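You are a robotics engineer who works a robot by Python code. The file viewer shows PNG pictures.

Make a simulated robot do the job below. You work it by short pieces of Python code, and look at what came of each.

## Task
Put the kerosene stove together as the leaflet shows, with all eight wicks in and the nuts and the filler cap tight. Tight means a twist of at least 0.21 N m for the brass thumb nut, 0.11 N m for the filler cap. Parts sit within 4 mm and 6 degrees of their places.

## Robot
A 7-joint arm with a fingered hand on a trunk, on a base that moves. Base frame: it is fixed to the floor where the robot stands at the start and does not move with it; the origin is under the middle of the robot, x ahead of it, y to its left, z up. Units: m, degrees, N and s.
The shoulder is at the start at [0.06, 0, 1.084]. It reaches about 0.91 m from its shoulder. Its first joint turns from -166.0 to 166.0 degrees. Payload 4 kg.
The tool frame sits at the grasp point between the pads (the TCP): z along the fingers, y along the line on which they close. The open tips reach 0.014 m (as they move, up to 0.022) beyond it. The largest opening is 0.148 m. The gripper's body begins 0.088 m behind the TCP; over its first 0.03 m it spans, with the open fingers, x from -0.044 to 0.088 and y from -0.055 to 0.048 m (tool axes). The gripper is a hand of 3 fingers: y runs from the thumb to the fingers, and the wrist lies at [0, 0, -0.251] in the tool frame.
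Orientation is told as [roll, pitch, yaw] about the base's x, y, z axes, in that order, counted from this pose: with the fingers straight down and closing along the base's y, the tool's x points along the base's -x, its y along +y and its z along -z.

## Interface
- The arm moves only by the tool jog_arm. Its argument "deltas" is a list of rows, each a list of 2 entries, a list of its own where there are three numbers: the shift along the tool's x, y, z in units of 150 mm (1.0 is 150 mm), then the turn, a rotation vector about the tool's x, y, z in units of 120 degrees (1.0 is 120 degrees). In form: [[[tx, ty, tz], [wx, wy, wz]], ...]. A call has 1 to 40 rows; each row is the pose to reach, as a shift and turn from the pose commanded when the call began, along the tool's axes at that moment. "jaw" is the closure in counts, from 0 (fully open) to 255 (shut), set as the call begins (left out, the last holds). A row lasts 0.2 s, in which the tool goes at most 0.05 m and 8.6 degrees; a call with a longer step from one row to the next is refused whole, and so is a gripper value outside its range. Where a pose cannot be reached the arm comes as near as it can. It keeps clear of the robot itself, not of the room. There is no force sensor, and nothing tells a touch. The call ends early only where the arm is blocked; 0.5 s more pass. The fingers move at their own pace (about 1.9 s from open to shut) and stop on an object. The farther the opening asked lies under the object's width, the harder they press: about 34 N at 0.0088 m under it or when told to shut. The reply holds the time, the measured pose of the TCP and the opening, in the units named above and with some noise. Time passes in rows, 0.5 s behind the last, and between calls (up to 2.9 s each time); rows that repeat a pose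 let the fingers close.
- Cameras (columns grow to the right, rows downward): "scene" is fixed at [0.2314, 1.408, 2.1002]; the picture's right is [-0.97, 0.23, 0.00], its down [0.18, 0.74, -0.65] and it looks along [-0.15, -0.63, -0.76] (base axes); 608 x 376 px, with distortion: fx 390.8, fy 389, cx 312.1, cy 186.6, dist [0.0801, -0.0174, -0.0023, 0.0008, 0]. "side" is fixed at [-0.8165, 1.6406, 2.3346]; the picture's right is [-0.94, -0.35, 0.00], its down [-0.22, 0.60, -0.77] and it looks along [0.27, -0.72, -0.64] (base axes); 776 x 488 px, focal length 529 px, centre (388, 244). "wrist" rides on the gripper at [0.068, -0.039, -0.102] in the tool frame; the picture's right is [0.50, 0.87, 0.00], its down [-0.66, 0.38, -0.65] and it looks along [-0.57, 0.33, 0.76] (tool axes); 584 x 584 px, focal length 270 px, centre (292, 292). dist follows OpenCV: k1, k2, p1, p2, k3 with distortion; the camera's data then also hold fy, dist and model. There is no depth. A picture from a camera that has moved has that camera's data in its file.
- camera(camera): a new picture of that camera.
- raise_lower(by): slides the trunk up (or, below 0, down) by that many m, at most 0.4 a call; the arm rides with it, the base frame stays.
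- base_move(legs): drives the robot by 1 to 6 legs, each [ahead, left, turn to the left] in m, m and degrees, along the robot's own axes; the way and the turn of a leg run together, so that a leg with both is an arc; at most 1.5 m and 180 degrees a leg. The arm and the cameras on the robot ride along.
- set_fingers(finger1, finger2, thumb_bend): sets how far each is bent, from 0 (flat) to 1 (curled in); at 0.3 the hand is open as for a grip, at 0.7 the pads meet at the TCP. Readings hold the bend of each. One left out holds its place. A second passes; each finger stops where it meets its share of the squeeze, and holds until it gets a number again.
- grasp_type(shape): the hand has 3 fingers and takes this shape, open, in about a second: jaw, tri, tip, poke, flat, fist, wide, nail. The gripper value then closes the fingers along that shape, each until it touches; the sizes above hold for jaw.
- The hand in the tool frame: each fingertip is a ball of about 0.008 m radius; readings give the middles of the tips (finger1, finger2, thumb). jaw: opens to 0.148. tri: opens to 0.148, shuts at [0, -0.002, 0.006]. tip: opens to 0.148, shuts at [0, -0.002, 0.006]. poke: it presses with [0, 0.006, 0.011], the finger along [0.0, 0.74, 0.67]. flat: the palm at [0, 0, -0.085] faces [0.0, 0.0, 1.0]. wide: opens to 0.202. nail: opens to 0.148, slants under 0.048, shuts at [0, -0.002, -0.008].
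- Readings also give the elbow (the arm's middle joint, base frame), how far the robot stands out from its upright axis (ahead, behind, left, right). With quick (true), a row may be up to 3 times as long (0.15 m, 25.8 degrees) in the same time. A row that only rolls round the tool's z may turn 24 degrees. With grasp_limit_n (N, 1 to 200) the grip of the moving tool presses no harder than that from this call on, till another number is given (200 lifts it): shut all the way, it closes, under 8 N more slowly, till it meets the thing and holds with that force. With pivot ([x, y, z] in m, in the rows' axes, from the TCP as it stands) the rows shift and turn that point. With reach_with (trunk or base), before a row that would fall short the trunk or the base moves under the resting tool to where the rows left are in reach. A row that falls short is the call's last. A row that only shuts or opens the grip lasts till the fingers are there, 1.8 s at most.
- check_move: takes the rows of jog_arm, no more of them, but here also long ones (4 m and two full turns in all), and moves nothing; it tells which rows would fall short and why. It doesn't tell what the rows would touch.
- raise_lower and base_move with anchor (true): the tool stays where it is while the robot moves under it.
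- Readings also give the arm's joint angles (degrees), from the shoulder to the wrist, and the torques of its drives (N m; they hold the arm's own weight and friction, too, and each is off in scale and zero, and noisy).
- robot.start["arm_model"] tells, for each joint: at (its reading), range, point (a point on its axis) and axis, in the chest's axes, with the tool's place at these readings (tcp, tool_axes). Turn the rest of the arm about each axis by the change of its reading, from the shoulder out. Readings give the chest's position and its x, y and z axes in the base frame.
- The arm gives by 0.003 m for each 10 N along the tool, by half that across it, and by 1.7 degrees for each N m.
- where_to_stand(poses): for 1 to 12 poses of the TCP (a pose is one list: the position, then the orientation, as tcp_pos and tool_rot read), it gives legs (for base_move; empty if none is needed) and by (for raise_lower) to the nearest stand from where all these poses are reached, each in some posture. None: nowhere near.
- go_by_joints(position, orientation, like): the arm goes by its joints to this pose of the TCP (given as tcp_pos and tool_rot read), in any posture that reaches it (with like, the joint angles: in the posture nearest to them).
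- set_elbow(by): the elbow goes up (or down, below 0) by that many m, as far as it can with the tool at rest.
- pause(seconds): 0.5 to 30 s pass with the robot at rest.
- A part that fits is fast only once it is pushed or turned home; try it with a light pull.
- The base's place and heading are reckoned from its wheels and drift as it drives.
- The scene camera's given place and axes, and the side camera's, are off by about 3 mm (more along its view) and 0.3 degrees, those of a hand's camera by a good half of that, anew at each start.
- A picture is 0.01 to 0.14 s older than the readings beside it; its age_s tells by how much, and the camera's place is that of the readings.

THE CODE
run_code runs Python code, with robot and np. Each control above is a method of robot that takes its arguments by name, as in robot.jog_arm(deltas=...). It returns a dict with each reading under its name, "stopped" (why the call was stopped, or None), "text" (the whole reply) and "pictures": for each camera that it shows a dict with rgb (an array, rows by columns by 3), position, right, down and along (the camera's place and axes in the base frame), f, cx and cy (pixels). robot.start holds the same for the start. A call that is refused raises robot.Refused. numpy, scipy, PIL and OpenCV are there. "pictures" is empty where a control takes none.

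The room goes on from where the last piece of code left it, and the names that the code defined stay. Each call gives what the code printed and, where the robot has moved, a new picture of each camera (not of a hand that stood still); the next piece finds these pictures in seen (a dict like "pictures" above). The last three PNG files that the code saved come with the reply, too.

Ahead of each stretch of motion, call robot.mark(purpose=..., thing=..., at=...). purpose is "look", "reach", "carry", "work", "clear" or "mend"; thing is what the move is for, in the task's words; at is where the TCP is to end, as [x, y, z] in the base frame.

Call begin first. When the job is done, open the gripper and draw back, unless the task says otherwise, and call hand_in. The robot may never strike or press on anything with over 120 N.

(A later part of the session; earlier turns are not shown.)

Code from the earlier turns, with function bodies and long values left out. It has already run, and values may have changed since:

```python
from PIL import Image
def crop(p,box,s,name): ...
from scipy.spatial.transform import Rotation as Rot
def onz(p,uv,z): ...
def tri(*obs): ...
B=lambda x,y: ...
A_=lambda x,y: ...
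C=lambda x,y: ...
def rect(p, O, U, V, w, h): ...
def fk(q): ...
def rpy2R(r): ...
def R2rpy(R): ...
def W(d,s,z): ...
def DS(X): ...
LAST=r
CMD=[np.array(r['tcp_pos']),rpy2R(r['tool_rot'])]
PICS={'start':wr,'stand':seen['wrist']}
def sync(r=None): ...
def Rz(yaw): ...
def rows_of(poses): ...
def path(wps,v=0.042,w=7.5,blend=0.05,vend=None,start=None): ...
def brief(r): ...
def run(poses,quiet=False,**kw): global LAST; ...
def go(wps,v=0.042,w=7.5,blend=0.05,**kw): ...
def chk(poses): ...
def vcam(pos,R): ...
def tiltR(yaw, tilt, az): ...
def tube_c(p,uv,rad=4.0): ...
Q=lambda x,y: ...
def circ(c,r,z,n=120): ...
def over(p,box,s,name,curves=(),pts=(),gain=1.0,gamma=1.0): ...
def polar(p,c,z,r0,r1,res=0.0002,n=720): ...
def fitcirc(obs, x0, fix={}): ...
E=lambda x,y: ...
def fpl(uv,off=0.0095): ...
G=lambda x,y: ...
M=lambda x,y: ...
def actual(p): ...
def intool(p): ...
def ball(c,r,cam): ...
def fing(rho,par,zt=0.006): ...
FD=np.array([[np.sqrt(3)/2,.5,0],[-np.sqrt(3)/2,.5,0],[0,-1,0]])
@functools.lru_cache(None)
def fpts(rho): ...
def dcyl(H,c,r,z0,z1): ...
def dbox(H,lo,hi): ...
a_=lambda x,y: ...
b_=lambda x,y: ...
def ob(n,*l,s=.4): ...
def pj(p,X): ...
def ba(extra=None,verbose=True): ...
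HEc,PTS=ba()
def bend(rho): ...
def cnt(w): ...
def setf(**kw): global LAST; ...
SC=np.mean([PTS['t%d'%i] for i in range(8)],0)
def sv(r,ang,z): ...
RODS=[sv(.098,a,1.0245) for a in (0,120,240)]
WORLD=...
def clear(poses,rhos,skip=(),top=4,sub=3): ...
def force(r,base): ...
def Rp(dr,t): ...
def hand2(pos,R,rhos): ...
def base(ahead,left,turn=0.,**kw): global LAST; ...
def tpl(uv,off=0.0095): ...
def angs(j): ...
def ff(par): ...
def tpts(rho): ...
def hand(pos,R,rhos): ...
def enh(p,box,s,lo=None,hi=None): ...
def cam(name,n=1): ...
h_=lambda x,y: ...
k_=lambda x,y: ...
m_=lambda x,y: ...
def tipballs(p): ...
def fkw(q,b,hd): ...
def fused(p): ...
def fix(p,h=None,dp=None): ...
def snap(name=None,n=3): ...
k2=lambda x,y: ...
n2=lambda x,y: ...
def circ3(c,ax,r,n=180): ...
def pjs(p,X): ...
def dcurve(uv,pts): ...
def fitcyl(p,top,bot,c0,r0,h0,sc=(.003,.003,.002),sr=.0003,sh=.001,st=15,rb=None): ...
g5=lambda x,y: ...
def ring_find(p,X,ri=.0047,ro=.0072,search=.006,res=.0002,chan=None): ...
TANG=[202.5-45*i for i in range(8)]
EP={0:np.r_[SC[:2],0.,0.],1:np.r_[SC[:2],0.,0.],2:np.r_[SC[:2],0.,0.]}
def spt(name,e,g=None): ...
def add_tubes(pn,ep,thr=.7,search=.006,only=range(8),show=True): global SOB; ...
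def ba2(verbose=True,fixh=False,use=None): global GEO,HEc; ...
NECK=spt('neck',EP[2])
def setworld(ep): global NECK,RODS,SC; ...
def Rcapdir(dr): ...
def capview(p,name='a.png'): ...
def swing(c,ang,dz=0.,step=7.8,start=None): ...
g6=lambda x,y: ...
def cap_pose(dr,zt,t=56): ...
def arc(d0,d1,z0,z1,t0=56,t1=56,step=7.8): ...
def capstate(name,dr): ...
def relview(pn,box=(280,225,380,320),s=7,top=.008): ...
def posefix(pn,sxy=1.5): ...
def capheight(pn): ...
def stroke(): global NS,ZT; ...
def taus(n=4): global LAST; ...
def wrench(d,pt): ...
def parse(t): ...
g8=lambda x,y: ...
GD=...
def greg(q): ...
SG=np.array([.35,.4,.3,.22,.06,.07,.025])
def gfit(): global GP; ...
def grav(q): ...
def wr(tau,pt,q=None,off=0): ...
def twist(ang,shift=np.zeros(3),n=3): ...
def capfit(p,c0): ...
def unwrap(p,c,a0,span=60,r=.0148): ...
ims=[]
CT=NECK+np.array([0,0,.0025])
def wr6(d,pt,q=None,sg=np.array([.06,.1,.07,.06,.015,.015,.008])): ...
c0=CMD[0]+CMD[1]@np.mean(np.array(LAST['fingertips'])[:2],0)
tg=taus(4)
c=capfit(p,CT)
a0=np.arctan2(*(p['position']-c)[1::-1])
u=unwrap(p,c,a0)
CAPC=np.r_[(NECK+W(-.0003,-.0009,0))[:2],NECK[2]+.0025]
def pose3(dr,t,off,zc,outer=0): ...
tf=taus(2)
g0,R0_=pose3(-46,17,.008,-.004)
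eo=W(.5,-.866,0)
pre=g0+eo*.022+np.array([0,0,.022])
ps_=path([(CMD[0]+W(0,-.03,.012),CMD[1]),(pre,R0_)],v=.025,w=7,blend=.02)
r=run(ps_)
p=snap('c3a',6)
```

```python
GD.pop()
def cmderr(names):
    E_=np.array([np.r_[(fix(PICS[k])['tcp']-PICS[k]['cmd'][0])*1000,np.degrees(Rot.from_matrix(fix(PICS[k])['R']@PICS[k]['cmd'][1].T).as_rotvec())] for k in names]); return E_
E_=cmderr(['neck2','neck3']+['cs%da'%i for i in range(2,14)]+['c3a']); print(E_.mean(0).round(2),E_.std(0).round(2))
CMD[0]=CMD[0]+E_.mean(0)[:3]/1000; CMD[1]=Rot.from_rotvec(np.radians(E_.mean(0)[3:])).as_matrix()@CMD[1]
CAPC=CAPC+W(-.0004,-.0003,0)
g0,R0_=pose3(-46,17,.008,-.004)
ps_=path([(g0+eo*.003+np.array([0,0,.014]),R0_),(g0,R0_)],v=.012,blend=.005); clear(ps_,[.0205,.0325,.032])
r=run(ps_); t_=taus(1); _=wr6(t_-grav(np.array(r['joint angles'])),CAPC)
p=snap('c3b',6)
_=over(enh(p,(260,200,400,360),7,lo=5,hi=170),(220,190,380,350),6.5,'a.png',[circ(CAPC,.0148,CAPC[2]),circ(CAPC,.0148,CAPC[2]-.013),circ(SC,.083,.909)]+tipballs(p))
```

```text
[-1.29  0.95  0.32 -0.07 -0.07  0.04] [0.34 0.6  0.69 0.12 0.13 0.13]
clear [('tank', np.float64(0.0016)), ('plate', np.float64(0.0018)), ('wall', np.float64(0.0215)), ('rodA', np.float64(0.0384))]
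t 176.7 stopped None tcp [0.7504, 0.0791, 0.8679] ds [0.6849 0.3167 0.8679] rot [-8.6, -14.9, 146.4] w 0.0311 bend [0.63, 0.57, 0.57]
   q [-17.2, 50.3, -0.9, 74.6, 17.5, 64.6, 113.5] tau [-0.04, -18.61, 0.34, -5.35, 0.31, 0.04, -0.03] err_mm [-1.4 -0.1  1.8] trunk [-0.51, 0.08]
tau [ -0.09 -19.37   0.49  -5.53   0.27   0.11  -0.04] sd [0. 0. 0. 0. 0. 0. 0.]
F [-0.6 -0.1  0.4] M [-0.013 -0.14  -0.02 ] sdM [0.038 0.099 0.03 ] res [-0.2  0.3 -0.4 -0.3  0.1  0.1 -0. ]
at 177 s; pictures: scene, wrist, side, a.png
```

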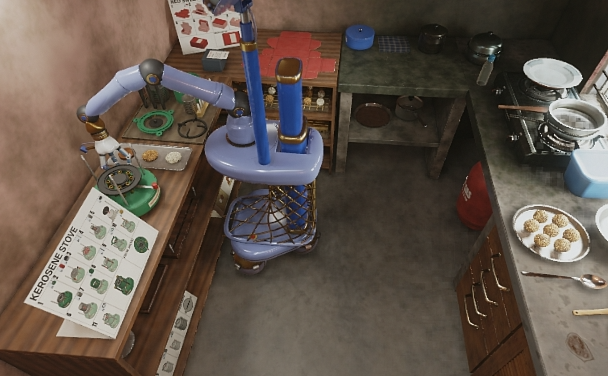

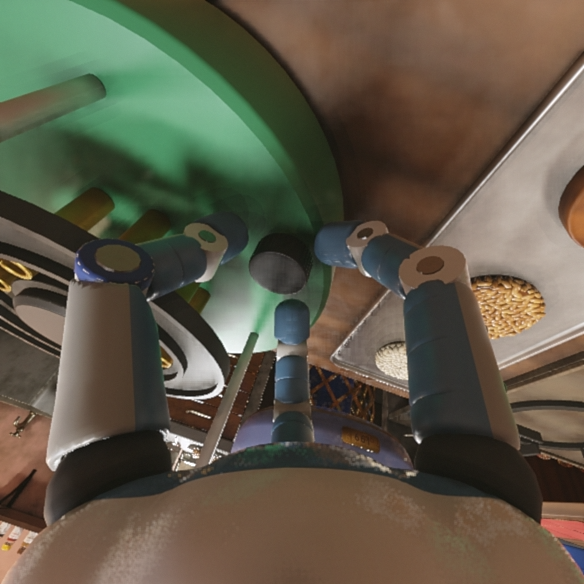

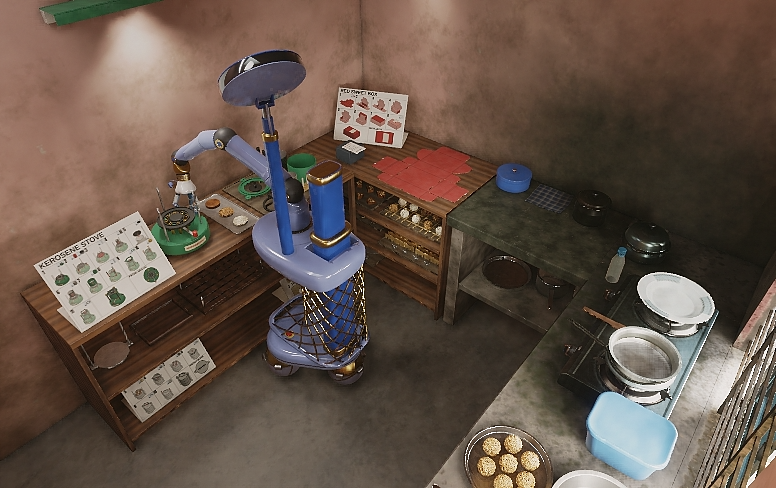

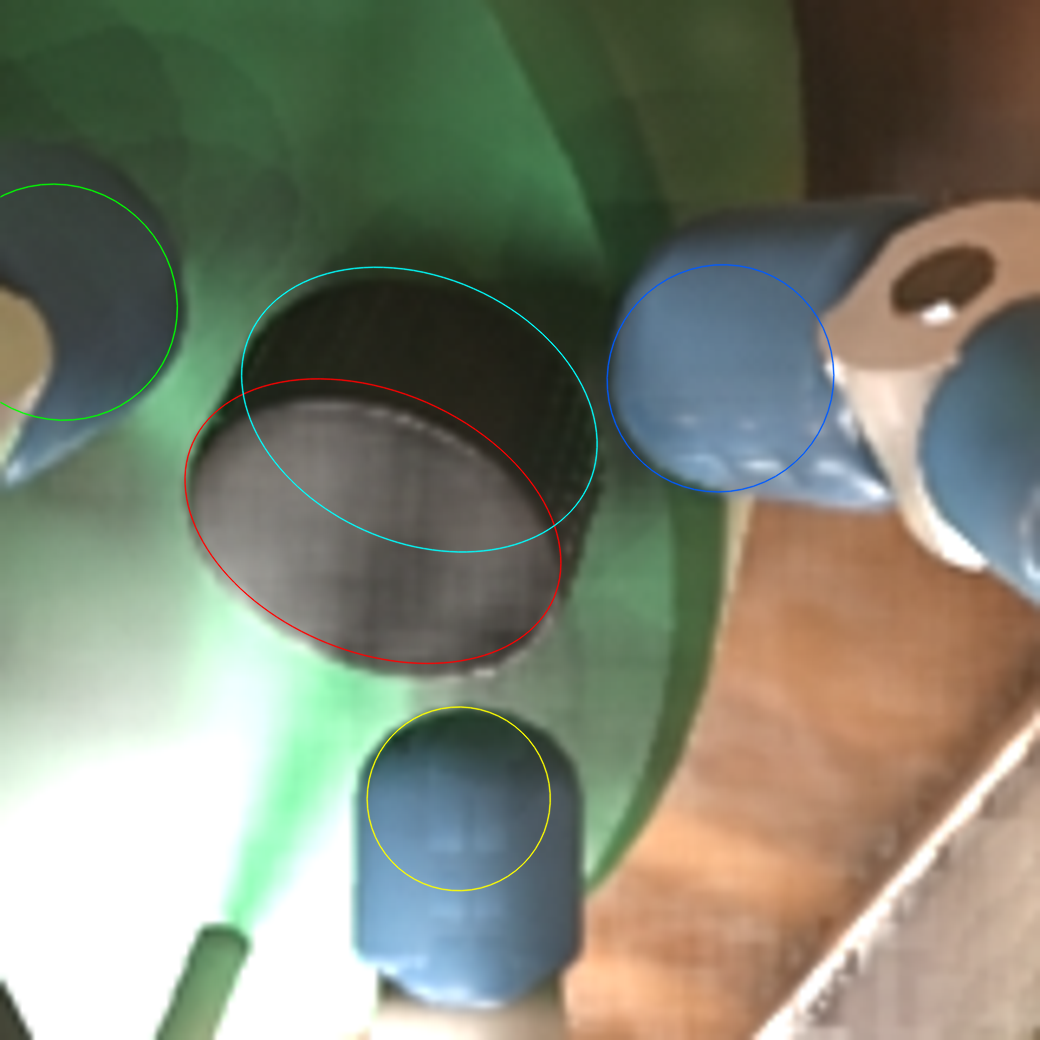

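```python
robot.mark(purpose="work",thing="filler cap",at=list(g0))
r=run([(CMD[0]+np.array([0,0,-.0012]),CMD[1])],quiet=True)
setf(finger1=.70,finger2=.68,thumb_bend=.68)
t_=taus(1); _=wr6(t_-grav(np.array(LAST['joint angles'])),CAPC)
r=run(swing(CAPC,-30,step=7)); print(r['fingertips'])
tg=taus(2); _=wr6(tg-grav(np.array(LAST['joint angles'])),CAPC)
p=snap('c3c',6); add_tubes('c3c',3,thr=.55)
_=over(enh(p,(260,200,400,360),7,lo=5,hi=170),(220,190,380,350),6.5,'a.png',[circ(CAPC,.0148,CAPC[2]),circ(CAPC,.0148,CAPC[2]-.013),circ(SC,.083,.909)]+tipballs(p))
```

```text
None bend [0.62, 0.6, 0.68] tips [[0.0138, 0.0121, 0.0111], [-0.019, 0.014, 0.0117], [0.0, -0.0191, 0.0104]] w 0.0195
tau [  1.28 -11.85  -1.39   0.77  -1.23   2.1   -0.15] sd [0. 0. 0. 0. 0. 0. 0.]
F [-8.3 -6.5 -9.5] M [0.342 0.175 0.003] sdM [0.061 0.152 0.044] res [ 0.8 -0.5  2.1  0.3 -1.1 -0.3  0.2]
t 181.0 stopped None tcp [0.7483, 0.0769, 0.8679] ds [0.6836 0.3139 0.8679] rot [-8.8, -14.1, 116.2] w 0.0114 bend [0.65, 0.63, 0.66]
   q [-19.4, 43.7, -5.7, 87.6, 26.8, 51.2, 133.8] tau [-2.09, -11.81, 1.25, 0.53, -0.09, 2.34, 0.14] err_mm [ 1.4 -1.4  3. ] trunk [-0.51, 0.08]
[[0.015, 0.0032, 0.0103], [-0.0126, 0.0148, 0.0096], [-0.0004, -0.0174, 0.0067]]
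tau [ -2.565 -11.77    2.545   1.465   0.07    3.02   -0.04 ] sd [0.535 0.56  0.615 0.325 0.13  0.02  0.07 ]
F [-12.3   0.1  -6.9] M [ 0.442  0.105 -0.122] sdM [0.055 0.146 0.051] res [-1.  -0.1 -0.9 -0.1 -0.1 -0.   0.1]
c3c [(0, 0.41, [-5.6, 1.4]), (1, 0.12, [0.3, -4.2]), (2, 0.2, [-5.3, -5.8]), (3, 0.19, [-1.8, -0.4]), (4, 0.26, [-2.6, 0.1]), (5, 0.27, [-5.1, -1.0]), (6, 0.18, [2.4, -2.7]), (7, 0.5, [-5.2, 0.5])]
at 182 s; pictures: scene, wrist, side, a.png
```

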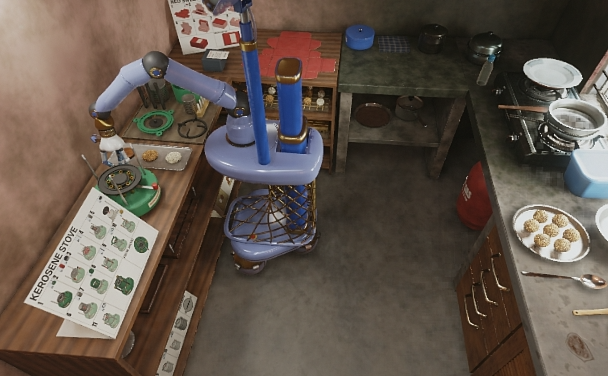

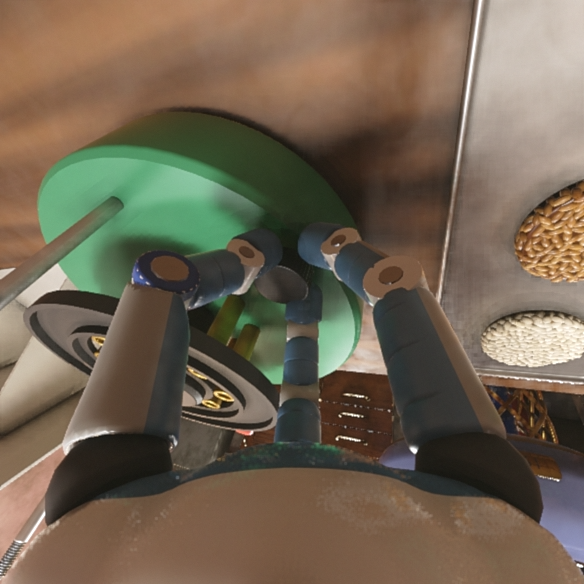

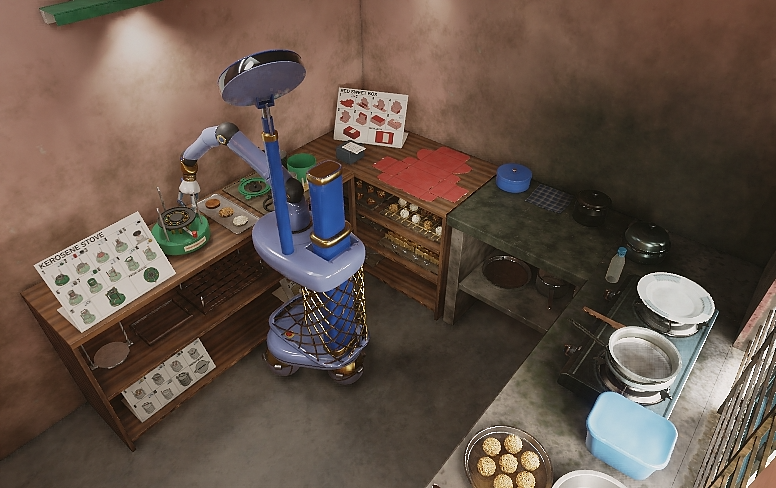

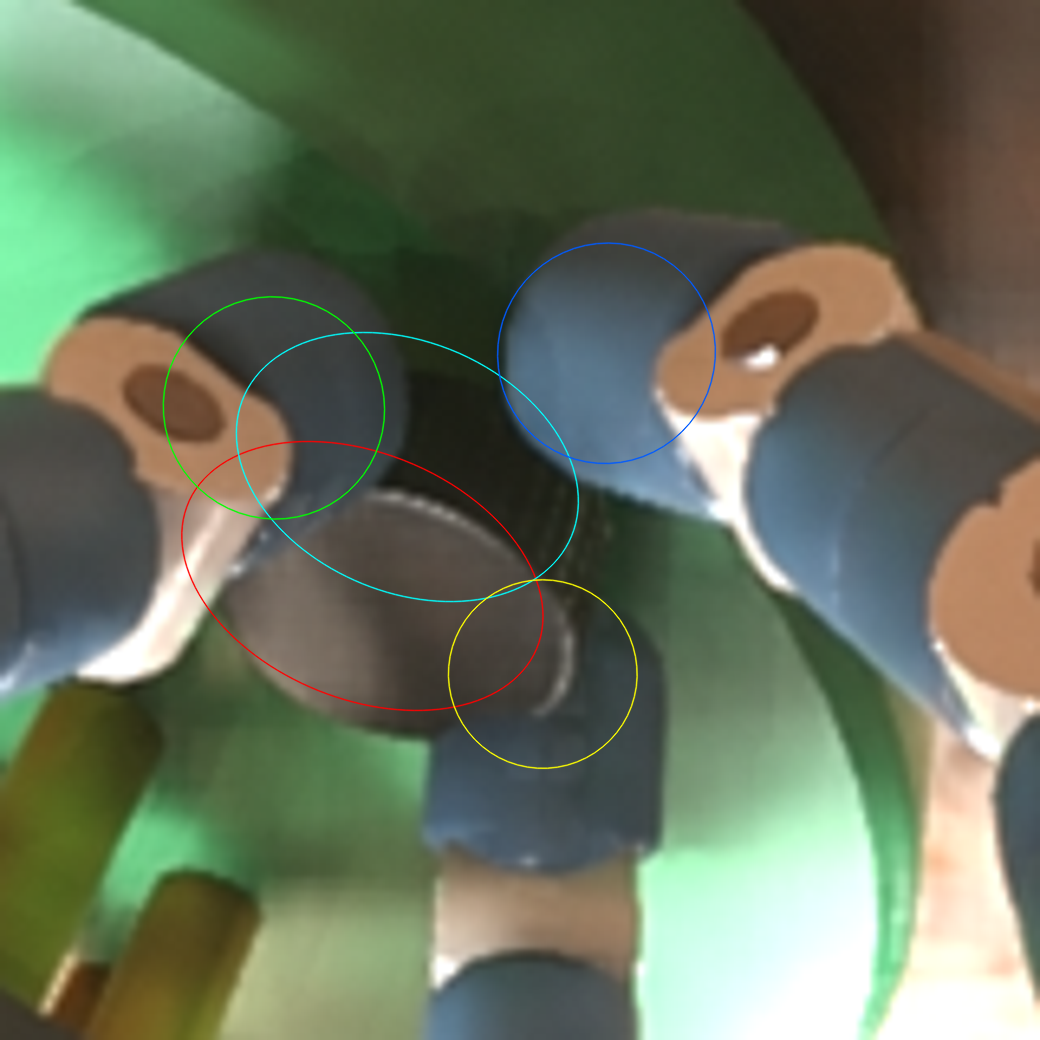

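```python
qe=[-19.4,43.7,-5.7,87.6,26.8,51.2,133.8]
setf(finger1=bend(.022),finger2=bend(.031),thumb_bend=bend(.029))
tf=taus(1)
_=wr6(np.array([-2.09,-11.81,1.25,0.53,-0.09,2.34,0.14])-grav(np.array(qe)),CAPC+W(-.004,-.001,-.005),qe,sg=SG)
_=wr6(tf-grav(np.array(LAST['joint angles'])),CAPC)
p=snap('c3d',6)
_=over(enh(p,(260,200,400,360),7,lo=5,hi=170),(220,190,380,350),6.5,'a.png',[circ(CAPC,.0148,CAPC[2]),circ(CAPC,.0148,CAPC[2]-.013),circ(SC,.083,.909)]+tipballs(p))
```

```text
None bend [0.62, 0.56, 0.58] tips [[0.0164, 0.008, 0.0102], [-0.0253, 0.0189, 0.0122], [0.0005, -0.0313, 0.0061]] w 0.0275
tau [ -0.65 -14.89   0.34  -4.55   0.24  -0.77  -0.08] sd [0. 0. 0. 0. 0. 0. 0.]
F [-9.7 -0.  -7.1] M [ 0.064  0.072 -0.247] sdM [0.132 0.18  0.065] res [ 0.5 -0.5  1.1  0.4 -0.3 -0.3  0.1]
F [ 1.5  2.  -6.8] M [ 0.048 -0.222  0.003] sdM [0.039 0.094 0.034] res [ 0.2  0.4  0.4 -0.4 -0.1  0.2  0.1]
at 184 s; pictures: scene, wrist, side, a.png
```

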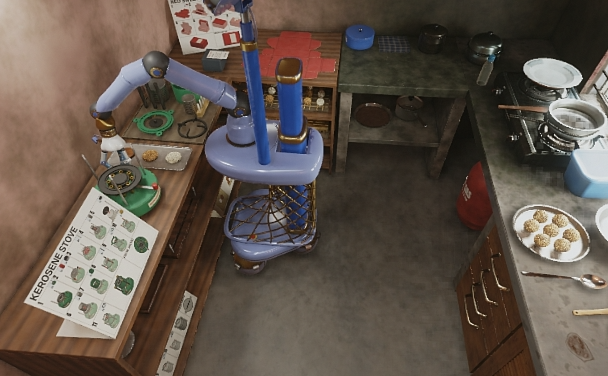

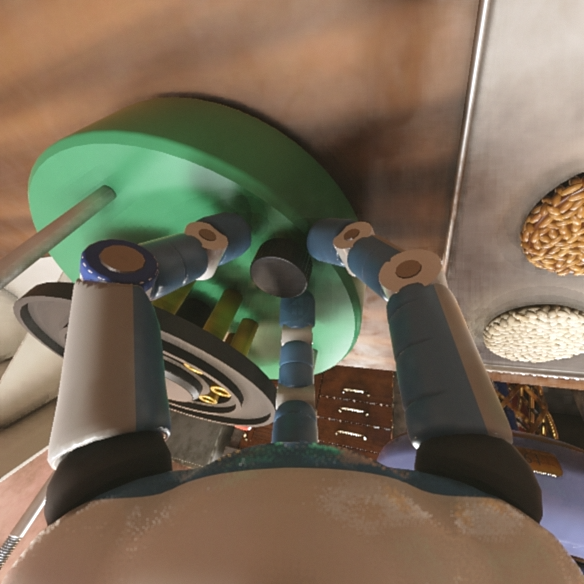

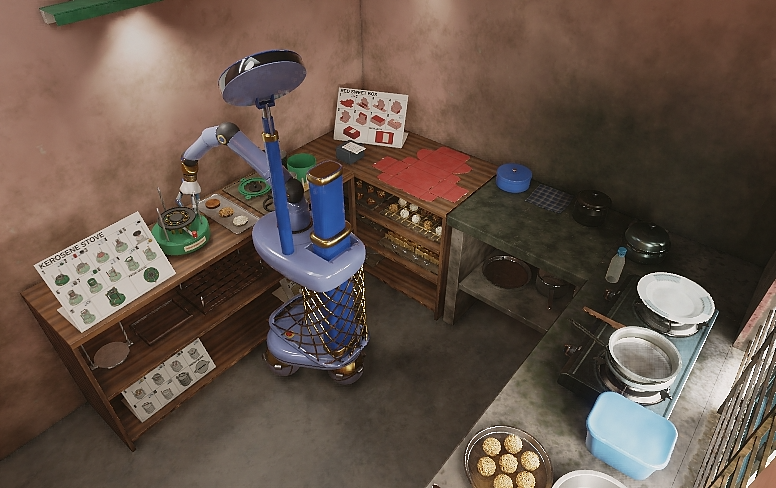

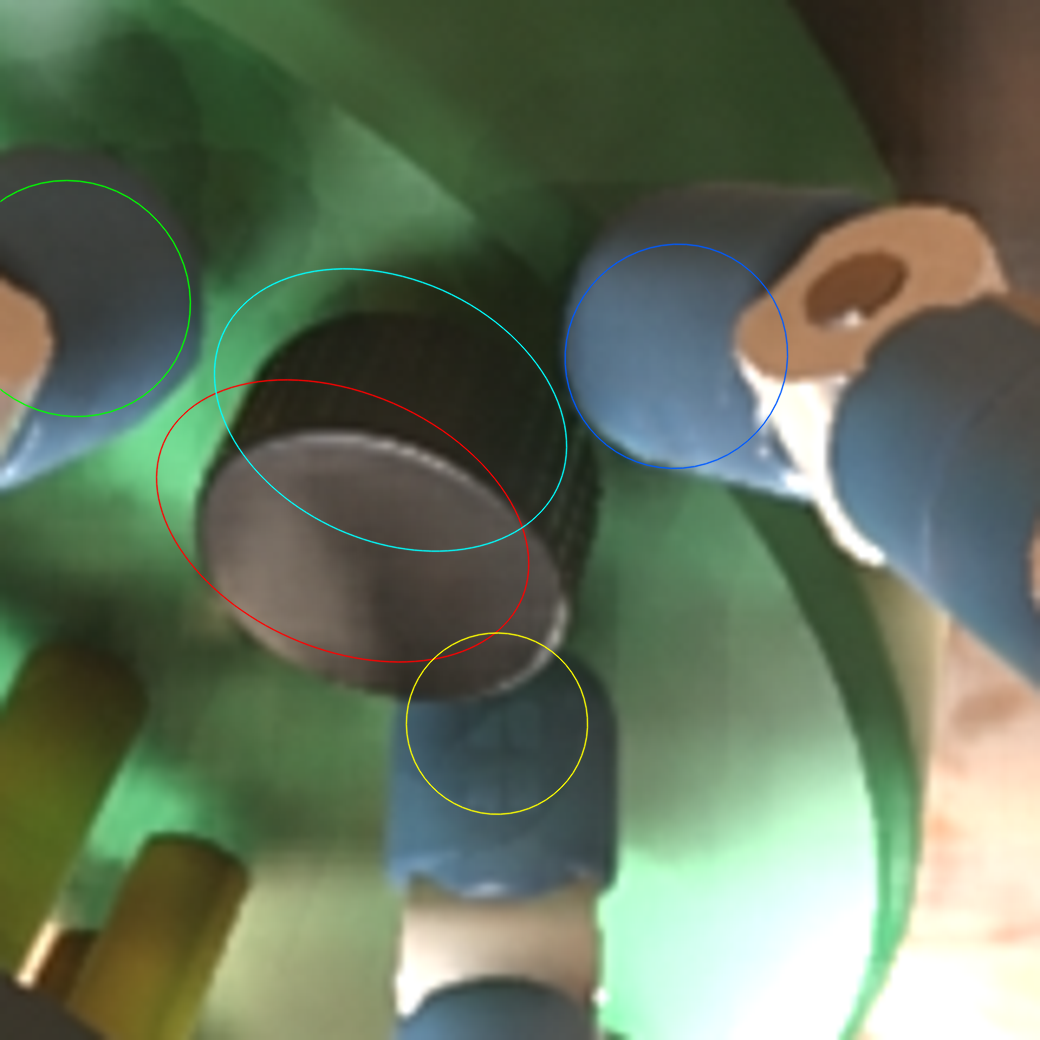

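```python
g9=lambda x,y:(220+x/6.5,190+y/6.5)
x,e=fitcirc([(p,[g9(*a) for a in[(350,430),(230,455),(196,530),(260,640),(430,700),(540,670),(570,600),(490,485)]])],[*CAPC[:2],.0148,CAPC[2]],{3:CAPC[2]}); print(DS(np.r_[x[:2],x[3]]-CAPC),x[2],e)
CAP2=np.r_[x[:2],CAPC[2]]
crop(p,(0,170,300,450),4,'b.png')
over(p,(0,80,380,450),3,'a.png',[circ(SC+W(-.005,0,0),.083,.909),circ(SC+W(-.005,0,0),.126,.842),circ(SC+W(-.005,0,0),.126,.785)],[spt('t%d'%i,EP[3])+W(-.005,0,0) for i in range(8)]+[np.r_[(RODS[0]+W(-.005,0,0))[:2],.85]])
```

```text
[-0.0048 -0.0015  0.    ] 0.015053780865443133 [-0.1  0.  -0.1  0.2 -0.3  0.1  0.2 -0.1]
at 184 s; pictures: b.png, a.png
```

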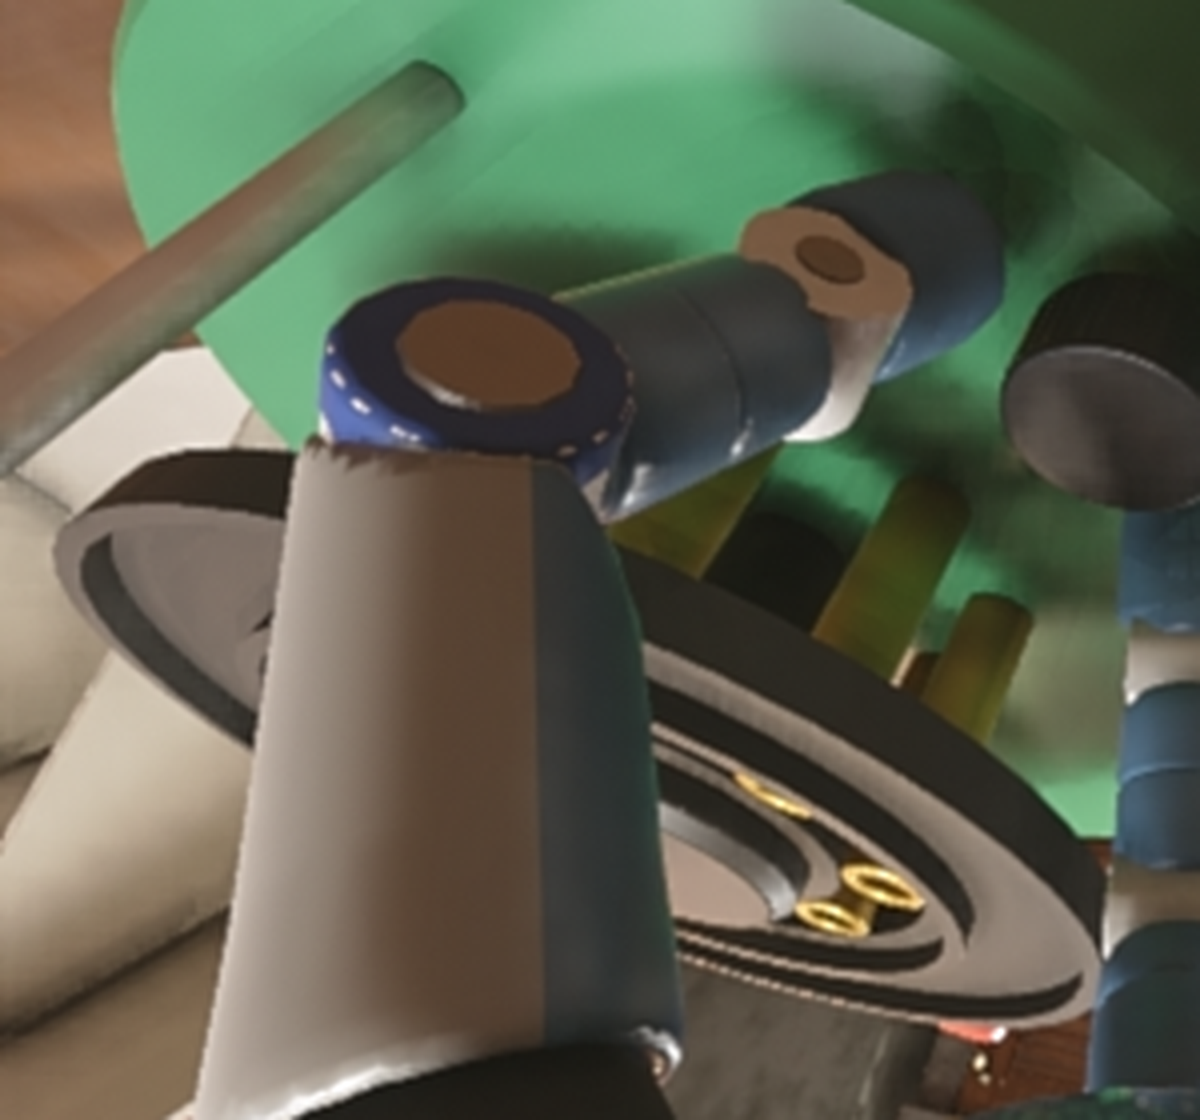

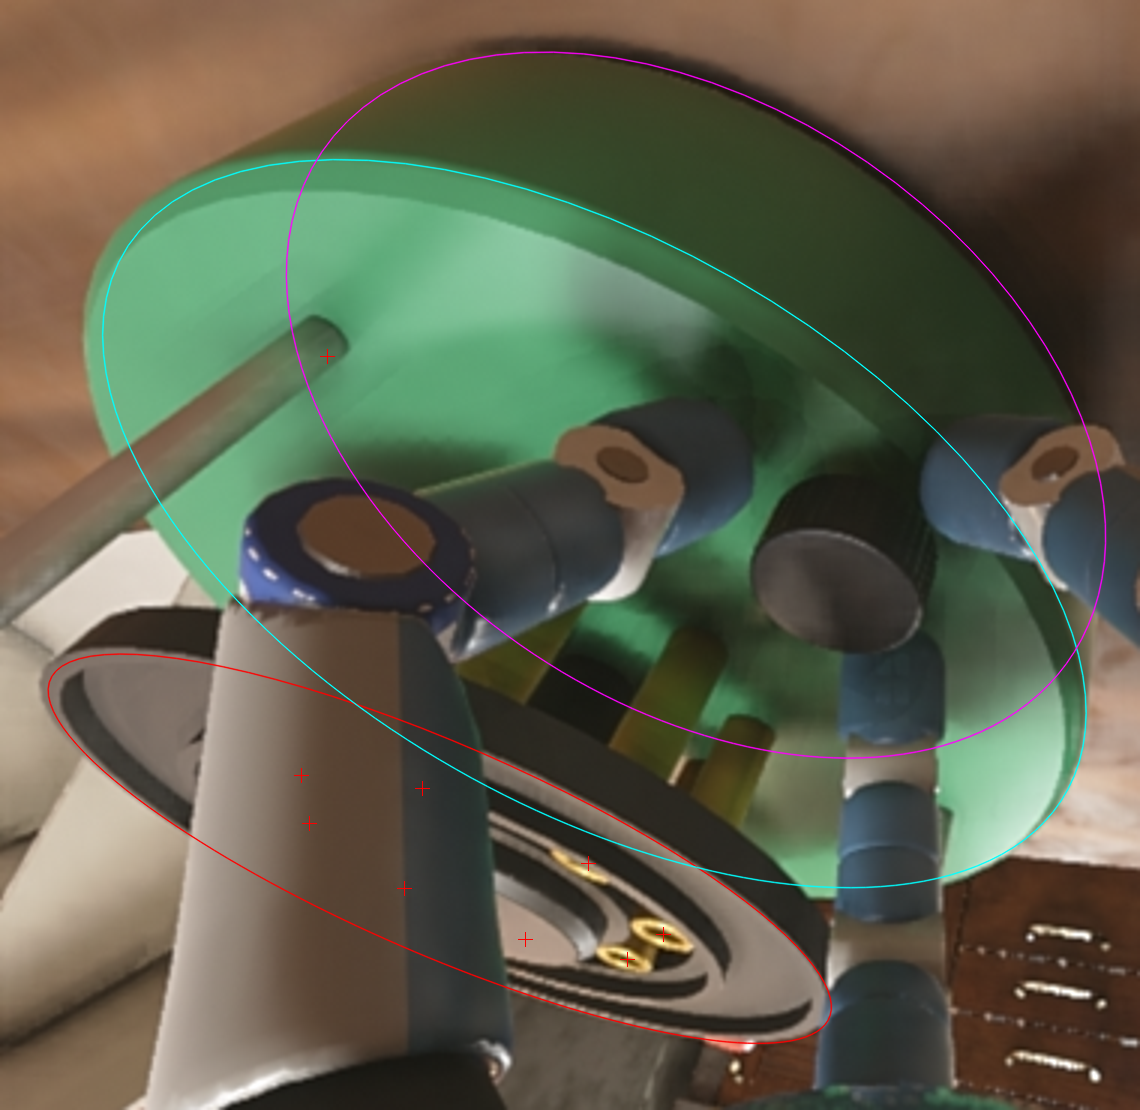

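```python
EP[4]=EP[3].copy(); EP[4][2]=-2.; EP[4][:2]+=CAP2[:2]-spt('neck',EP[4])[:2]; setworld(4); WORLD['plate']=(SC,.0835,.901,.909); WORLD['tank']=(SC,.122,.78,.848); print(DS(SC))
CAPC=CAP2+W(.0003,0,0)
ps_=[pose3(dr,t,.008,z) for dr,t,z in[(-73,18,-.001),(-66,19,-.001),(-59,19,-.001),(-52,19,-.002),(-47,19,-.003),(-46,19,-.003)]]; clear(ps_[1:],[.022,.031,.031])
r=run(ps_); tf=taus(2); _=wr6(tf-grav(np.array(LAST['joint angles'])),CAPC)
setf(finger1=.69,finger2=.66,thumb_bend=.63)
t_=taus(1); _=wr6(t_-tf,CAPC)
r=run(swing(CAPC,-23,step=7)); print(r['fingertips']); ti=np.array(r['joint torques'])
tg=taus(1); off1=tf-grav(np.array(PICS['c3b']['q']))
_=wr6(ti-grav(np.array(LAST['joint angles'])),CAPC,sg=SG);_=wr6(tg-grav(np.array(LAST['joint angles'])),CAPC)
p=snap('c3e',6)
_=over(enh(p,(260,200,400,360),7,lo=5,hi=170),(180,190,380,400),5,'a.png',[circ(CAPC,.0148,CAPC[2]),circ(CAPC,.0148,CAPC[2]-.013),circ(SC,.083,.909)]+tipballs(p))
```

```text
[0.6263 0.4136 0.9035]
clear [('tank', np.float64(0.0023)), ('plate', np.float64(0.0027)), ('wall', np.float64(0.0328)), ('rodA', np.float64(0.039))]
t 185.6 stopped None tcp [0.7464, 0.0794, 0.8678] ds [0.681  0.3157 0.8678] rot [-9.5, -16.3, 146.7] w 0.0305 bend [0.6, 0.6, 0.58]
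   q [-16.2, 50.3, -0.6, 75.1, 18.8, 65.2, 112.1] tau [-1.44, -18.18, 1.55, -4.03, 0.58, 0.6, -0.06] err_mm [-0.7  0.3  1.1] trunk [-0.51, 0.08]
tau [ -1.545 -17.575   1.96   -5.115   0.885   0.3    -0.05 ] sd [1.155 0.115 0.91  0.165 0.425 0.24  0.01 ]
F [ 0.8  3.2 -2.2] M [-0.002  0.582  0.188] sdM [0.04  0.1   0.034] res [-0.6 -1.2 -1.   1.2  0.2 -0.3 -0.1]
None bend [0.71, 0.61, 0.62] tips [[-0.0038, 0.0168, 0.002], [-0.0201, 0.0135, 0.0083], [0.0002, -0.0213, 0.0057]] w 0.0237
tau [ -0.18 -18.61   0.54  -3.28  -0.03   1.77   0.  ] sd [0. 0. 0. 0. 0. 0. 0.]
F [-7.  -5.5  4. ] M [-0.061 -0.594 -0.263] sdM [0.044 0.109 0.037] res [ 0.6  1.2  0.9 -1.3 -0.2  0.7  0.1]
t 189.6 stopped None tcp [0.746, 0.0787, 0.8671] ds [0.6808 0.3149 0.8671] rot [-9.5, -16.4, 124.2] w 0.023 bend [0.71, 0.61, 0.62]
   q [-15.9, 45.3, -1.8, 85.0, 24.9, 54.9, 127.5] tau [-0.36, -17.63, 0.06, -3.02, 0.14, 1.19, 0.14] err_mm [2.7 0.6 0.4] trunk [-0.51, 0.08]
[[-0.001, 0.017, 0.0028], [-0.0186, 0.013, 0.0088], [0.0002, -0.0213, 0.0057]]
tau [ -0.01 -17.36   0.35  -3.45   0.13   1.22   0.17] sd [0. 0. 0. 0. 0. 0. 0.]
F [-5.4 -1.7  0.5] M [ 0.055 -0.117 -0.276] sdM [0.126 0.177 0.07 ] res [ 0.8  0.8  1.1 -0.9 -0.3  0.3  0.1]
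F [-4.4 -1.6  0.7] M [-0.01   0.114 -0.214] sdM [0.039 0.098 0.037] res [-0.  -0.2 -0.   0.2  0.  -0.1 -0. ]
at 190 s; pictures: scene, wrist, side, a.png
```

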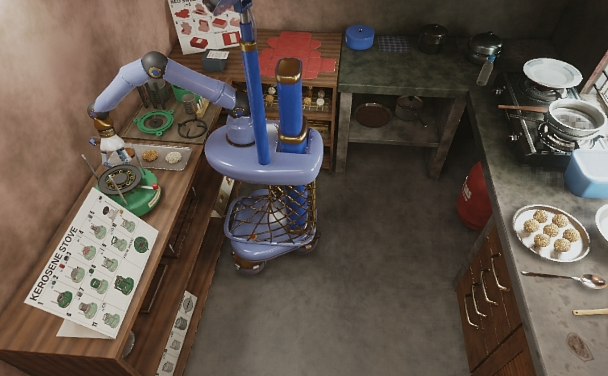

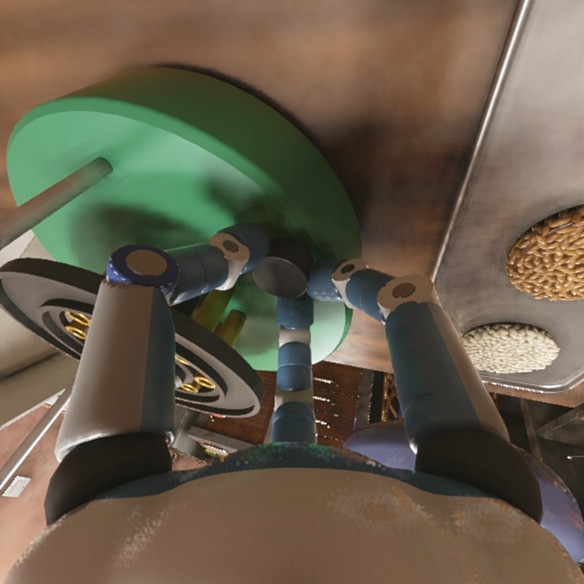

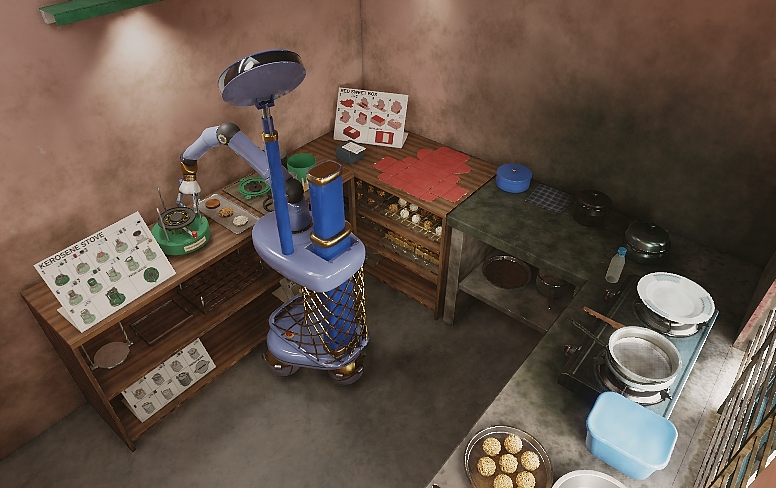

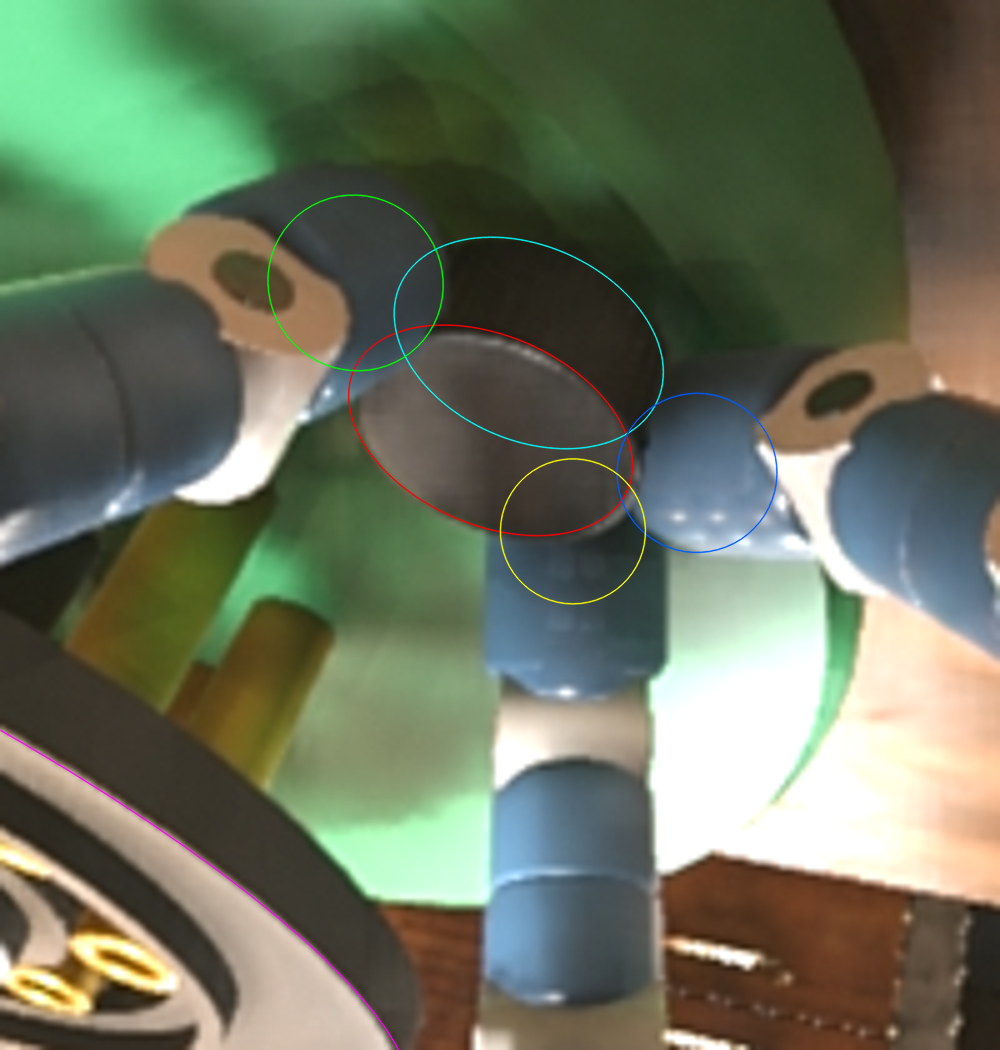

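```python
robot.mark(purpose="clear",thing="filler cap",at=list(CMD[0]+eo*.02+np.array([0,0,.05])))
c0=CMD[0].copy();Rr=CMD[1].copy()
r=run([(c0,Rr),(c0+np.array([0,0,.001]),Rr),(c0+np.array([0,0,.008])+eo*.001,Rr),(c0+np.array([0,0,.022])+eo*.007,Rr),(c0+np.array([0,0,.04])+eo*.02,Rr)],jaw=cnt(.046)); print(r['fingertips'])
p=snap('c3f',6)
_=over(enh(p,(260,200,400,360),7,lo=5,hi=170),(180,160,340,320),5,'a.png',[circ(CAPC,.0148,CAPC[2]),circ(CAPC,.0148,CAPC[2]-.013),circ(SC,.083,.909)])
pm=fix(PICS['mat1'],dp=PICS['mat1']['dp']);ps=fix(PICS['stand'],dp=PICS['stand']['dp']);pk=fix(PICS['knob1'],dp=PICS['knob1']['dp'])
def rep(n,x,e): print(n,DS([x[0],x[1],x[3]]),'r',round(x[2],4),e)
x,e=fitcirc([(pm,[M(615,477),M(703,560),M(612,650),M(529,565),M(555,500),M(680,505),M(675,625),M(552,625)]),(ps,[a_(540,635),a_(646,720),a_(565,787),a_(450,700),a_(480,650),a_(620,668),a_(625,765),a_(485,762)])],[*W(.545,-.18,0)[:2],.031,.88]); rep('inner',x,e); INNER=x
x,e=fitcirc([(pm,[M(290,497),M(122,620),M(350,831),M(497,690),M(440,575),M(180,520),M(200,775),M(450,795)]),(ps,[a_(100,488),a_(250,550),a_(373,720),a_(230,847),a_(330,820),a_(90,825)])],[*W(.59,-.307,0)[:2],.079,.89]); rep('green',x,e); GREEN=x
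x,e=fitcirc([(pm,[M(425,864),M(343,925),M(455,1003),M(541,940),M(510,885),M(375,978)]),(ps,[a_(150,876),a_(270,915),a_(311,985),a_(230,1045)]),(fix(PICS['cap5']),[(192,200),(160,250),(240,235),(256,300),(222,348)])],[*W(.743,-.27,0)[:2],.055,.89]); rep('outer',x,e); OUTER=x
for z in(.787,.789): 
    rep('inner bottom',*fitcirc([(pm,[M(550,520),M(570,553),M(610,568),M(655,548),M(672,515)])],[*INNER[:2],.03,z],{3:z}))
    rep('green bottom',*fitcirc([(pm,[M(207,540),M(230,630),M(300,700),M(390,722),M(470,690),M(350,432),M(510,590)])],[*GREEN[:2],.079,z],{3:z}))
```

```text
t 192.4 stopped None tcp [0.7471, 0.0581, 0.9076] ds [0.6885 0.2958 0.9076] rot [-9.6, -16.4, 123.5] w 0.0446 bend [0.58, 0.57, 0.58]
   q [-14.5, 42.1, -3.0, 82.9, 24.1, 60.6, 128.1] tau [-0.46, -18.79, 0.18, -5.94, 0.25, 0.12, 0.01] err_mm [-0.1 -0.4  0.9] trunk [-0.51, 0.08]
[[0.0262, 0.0143, 0.0068], [-0.027, 0.0161, 0.0061], [-0.0003, -0.0309, 0.0061]]
inner [ 0.5417 -0.1836  0.8725] r 0.0342 [-0.6 -0.1 -0.5 -0.2  0.5 -0.9 -0.3 -0.1  0.5  0.4  0.5 -0.2 -0.5  0.9 -0.3  0.9]
green [ 0.5856 -0.3072  0.8868] r 0.0751 [-0.5 -0.3 -0.5  0.3 -1.5 -0.3 -1.1 -1.2  1.8  0.5 -0.2  0.1  1.3  1.7]
outer [ 0.7429 -0.2713  0.8756] r 0.0537 [-0.6  1.   1.4 -0.2  0.9  0.7 -0.8  2.3 -0.8  1.1 -0.8 -2.1 -0.9 -0.7 -0.6]
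inner bottom [ 0.5427 -0.1824  0.787 ] r 0.0297 [ 0.1 -0.1 -0.   0.1 -0.1]
green bottom [ 0.5854 -0.3076  0.787 ] r 0.0745 [ 0.5 -0.1  0.2 -0.4 -0.5 -0.8  1. ]
inner bottom [ 0.5421 -0.1825  0.789 ] r 0.0295 [ 0.1 -0.1 -0.   0.1 -0.1]
green bottom [ 0.5846 -0.3071  0.789 ] r 0.0741 [ 0.5 -0.1  0.2 -0.4 -0.5 -0.8  1. ]
at 192 s; pictures: scene, wrist, side, a.png
```

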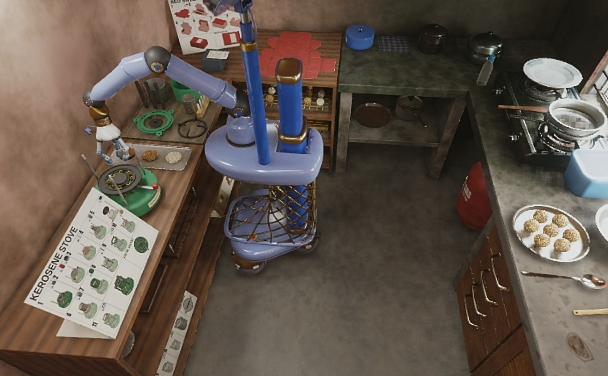

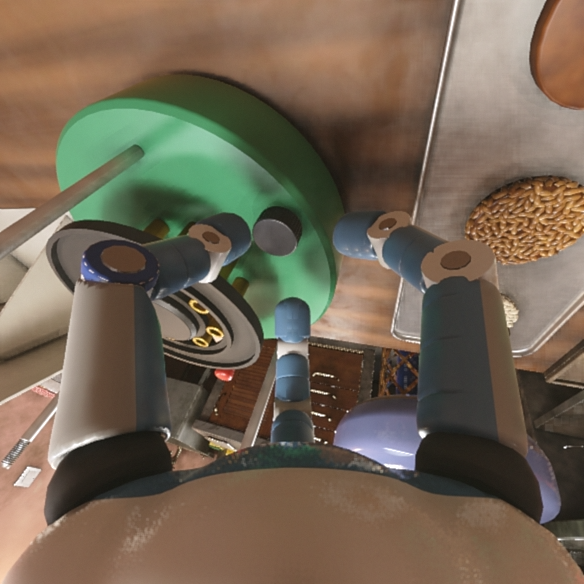

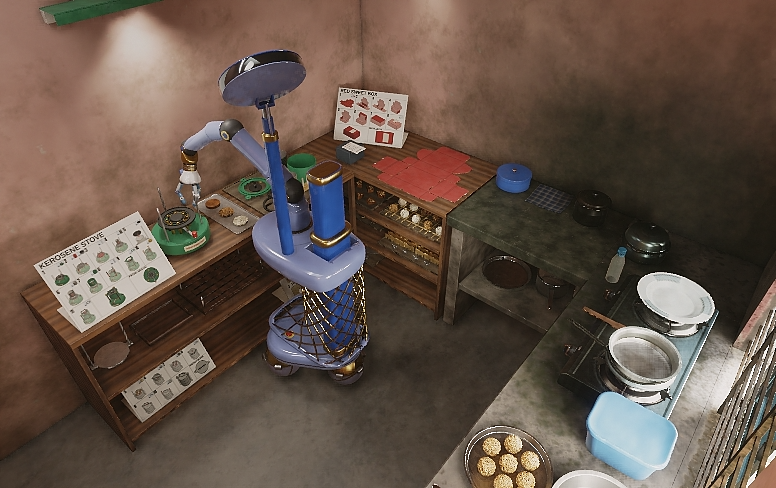

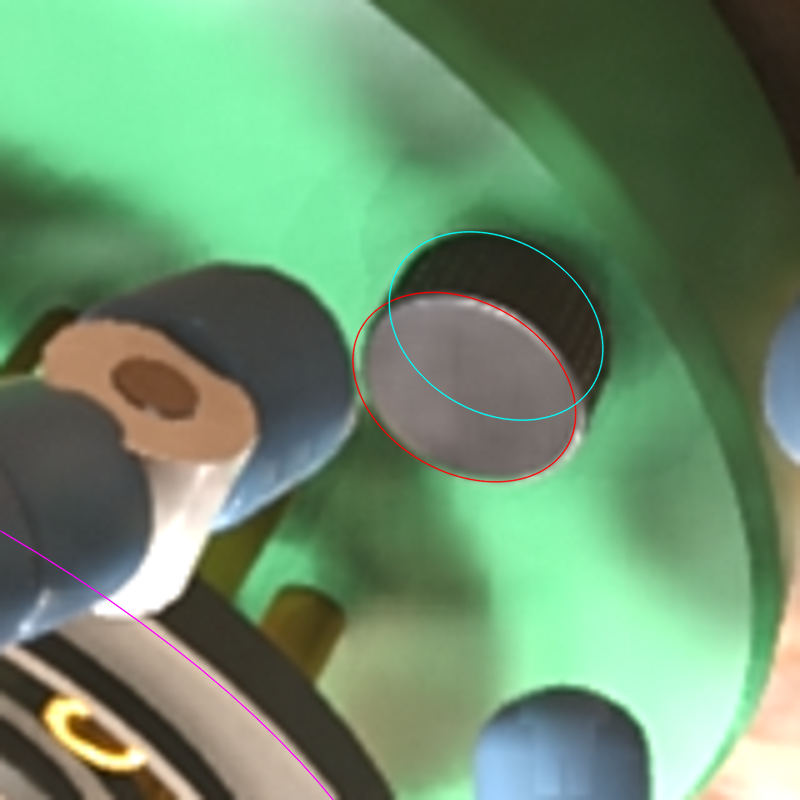

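```python
DR=np.r_[EP[2][:2]-EP[0][:2],0]   # odometry shift since the tray was measured
WK=[PTS['w1']+(PTS['w8']-PTS['w1'])*i/7+DR for i in range(8)]
for i,w in enumerate(WK): WORLD['w%d'%(i+1)]=(w,.004,.79,.8615)
WORLD['inner']=(INNER[:2]+DR[:2],.034,.787,.875); WORLD['green']=(GREEN[:2]+DR[:2],.0755,.787,.889); WORLD['outer']=(OUTER[:2]+DR[:2],.055,.787,.878)
for i in range(7,-1,-1):
    row=[]
    for yaw in(-128.8,-118.8,-108.8,-98.8,-88.8):
        H=hand(WK[i]+np.array([0,0,-.006+.006]),Rz(yaw),.0155); c_={k:dcyl(H,*WORLD[k]) for k in ['inner','green']+(['w%d'%i] if i else [])}; k=min(c_,key=c_.get); row.append('%.0f:%s %.1f'%(yaw,k,c_[k]*1000))
    print(i+1,DS(WK[i]),row)
for i in range(8):
    X=spt('t%d'%i,EP[4]); row=[]
    for yaw in range(-170,-40,10):
        m=9
        for z in(.918,.94,.97,1.0):
            H=hand(np.r_[X[:2],z],Rz(yaw),.0155); m=min(m,min(dcyl(H,*WORLD['rod'+k]) for k in 'ABC'))
        row.append('%d:%.0f'%(yaw,m*1000))
    print(i,TANG[i],' '.join(row))
```

```text
8 [ 0.4851 -0.1539  0.8617] ['-129:w7 -3.9', '-119:inner -1.0', '-109:inner -6.1', '-99:inner -9.3', '-89:inner -12.1']
7 [ 0.4847 -0.1848  0.8616] ['-129:inner -7.9', '-119:inner -2.4', '-109:w6 2.9', '-99:inner -1.8', '-89:inner -7.4']
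6 [ 0.4842 -0.2157  0.8616] ['-129:inner -10.9', '-119:inner -9.1', '-109:inner -5.2', '-99:inner -0.2', '-89:inner 5.4']
5 [ 0.4838 -0.2466  0.8615] ['-129:w4 -3.9', '-119:w4 -0.9', '-109:green -1.5', '-99:green -5.3', '-89:green -7.4']
4 [ 0.4834 -0.2775  0.8614] ['-129:w3 -4.0', '-119:w3 -0.9', '-109:green -5.2', '-99:green -10.2', '-89:green -13.3']
3 [ 0.4829 -0.3083  0.8614] ['-129:green -10.6', '-119:green -4.8', '-109:green 1.8', '-99:green -4.5', '-89:green -10.3']
2 [ 0.4825 -0.3392  0.8613] ['-129:green -12.5', '-119:green -9.4', '-109:green -4.5', '-99:green 1.8', '-89:green 4.9']
1 [ 0.4821 -0.3701  0.8613] ['-129:green -5.8', '-119:green -3.5', '-109:green 0.3', '-99:green 5.3', '-89:green 11.4']
0 202.5 -170:15 -160:11 -150:8 -140:-1 -130:-1 -120:9 -110:15 -100:15 -90:15 -80:15 -70:15 -60:15 -50:15
1 157.5 -170:16 -160:15 -150:4 -140:-6 -130:-8 -120:-0 -110:11 -100:15 -90:14 -80:10 -70:9 -60:12 -50:16
2 112.5 -170:-6 -160:-6 -150:0 -140:2 -130:2 -120:1 -110:2 -100:2 -90:1 -80:2 -70:2 -60:1 -50:-4
3 67.5 -170:26 -160:21 -150:18 -140:18 -130:21 -120:26 -110:12 -100:-1 -90:-15 -80:-14 -70:-0 -60:14 -50:26
4 22.5 -170:6 -160:7 -150:7 -140:6 -130:7 -120:7 -110:6 -100:7 -90:7 -80:4 -70:1 -60:1 -50:6
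5 -22.5 -170:5 -160:1 -150:1 -140:5 -130:7 -120:7 -110:6 -100:7 -90:7 -80:6 -70:7 -60:7 -50:5
6 -67.5 -170:25 -160:26 -150:25 -140:25 -130:26 -120:25 -110:25 -100:26 -90:20 -80:17 -70:18 -60:21 -50:25
7 -112.5 -170:-3 -160:2 -150:2 -140:2 -130:2 -120:2 -110:2 -100:2 -90:2 -80:2 -70:-1 -60:-6 -50:-5
at 192 s; pictures: none, as the robot has not moved
```

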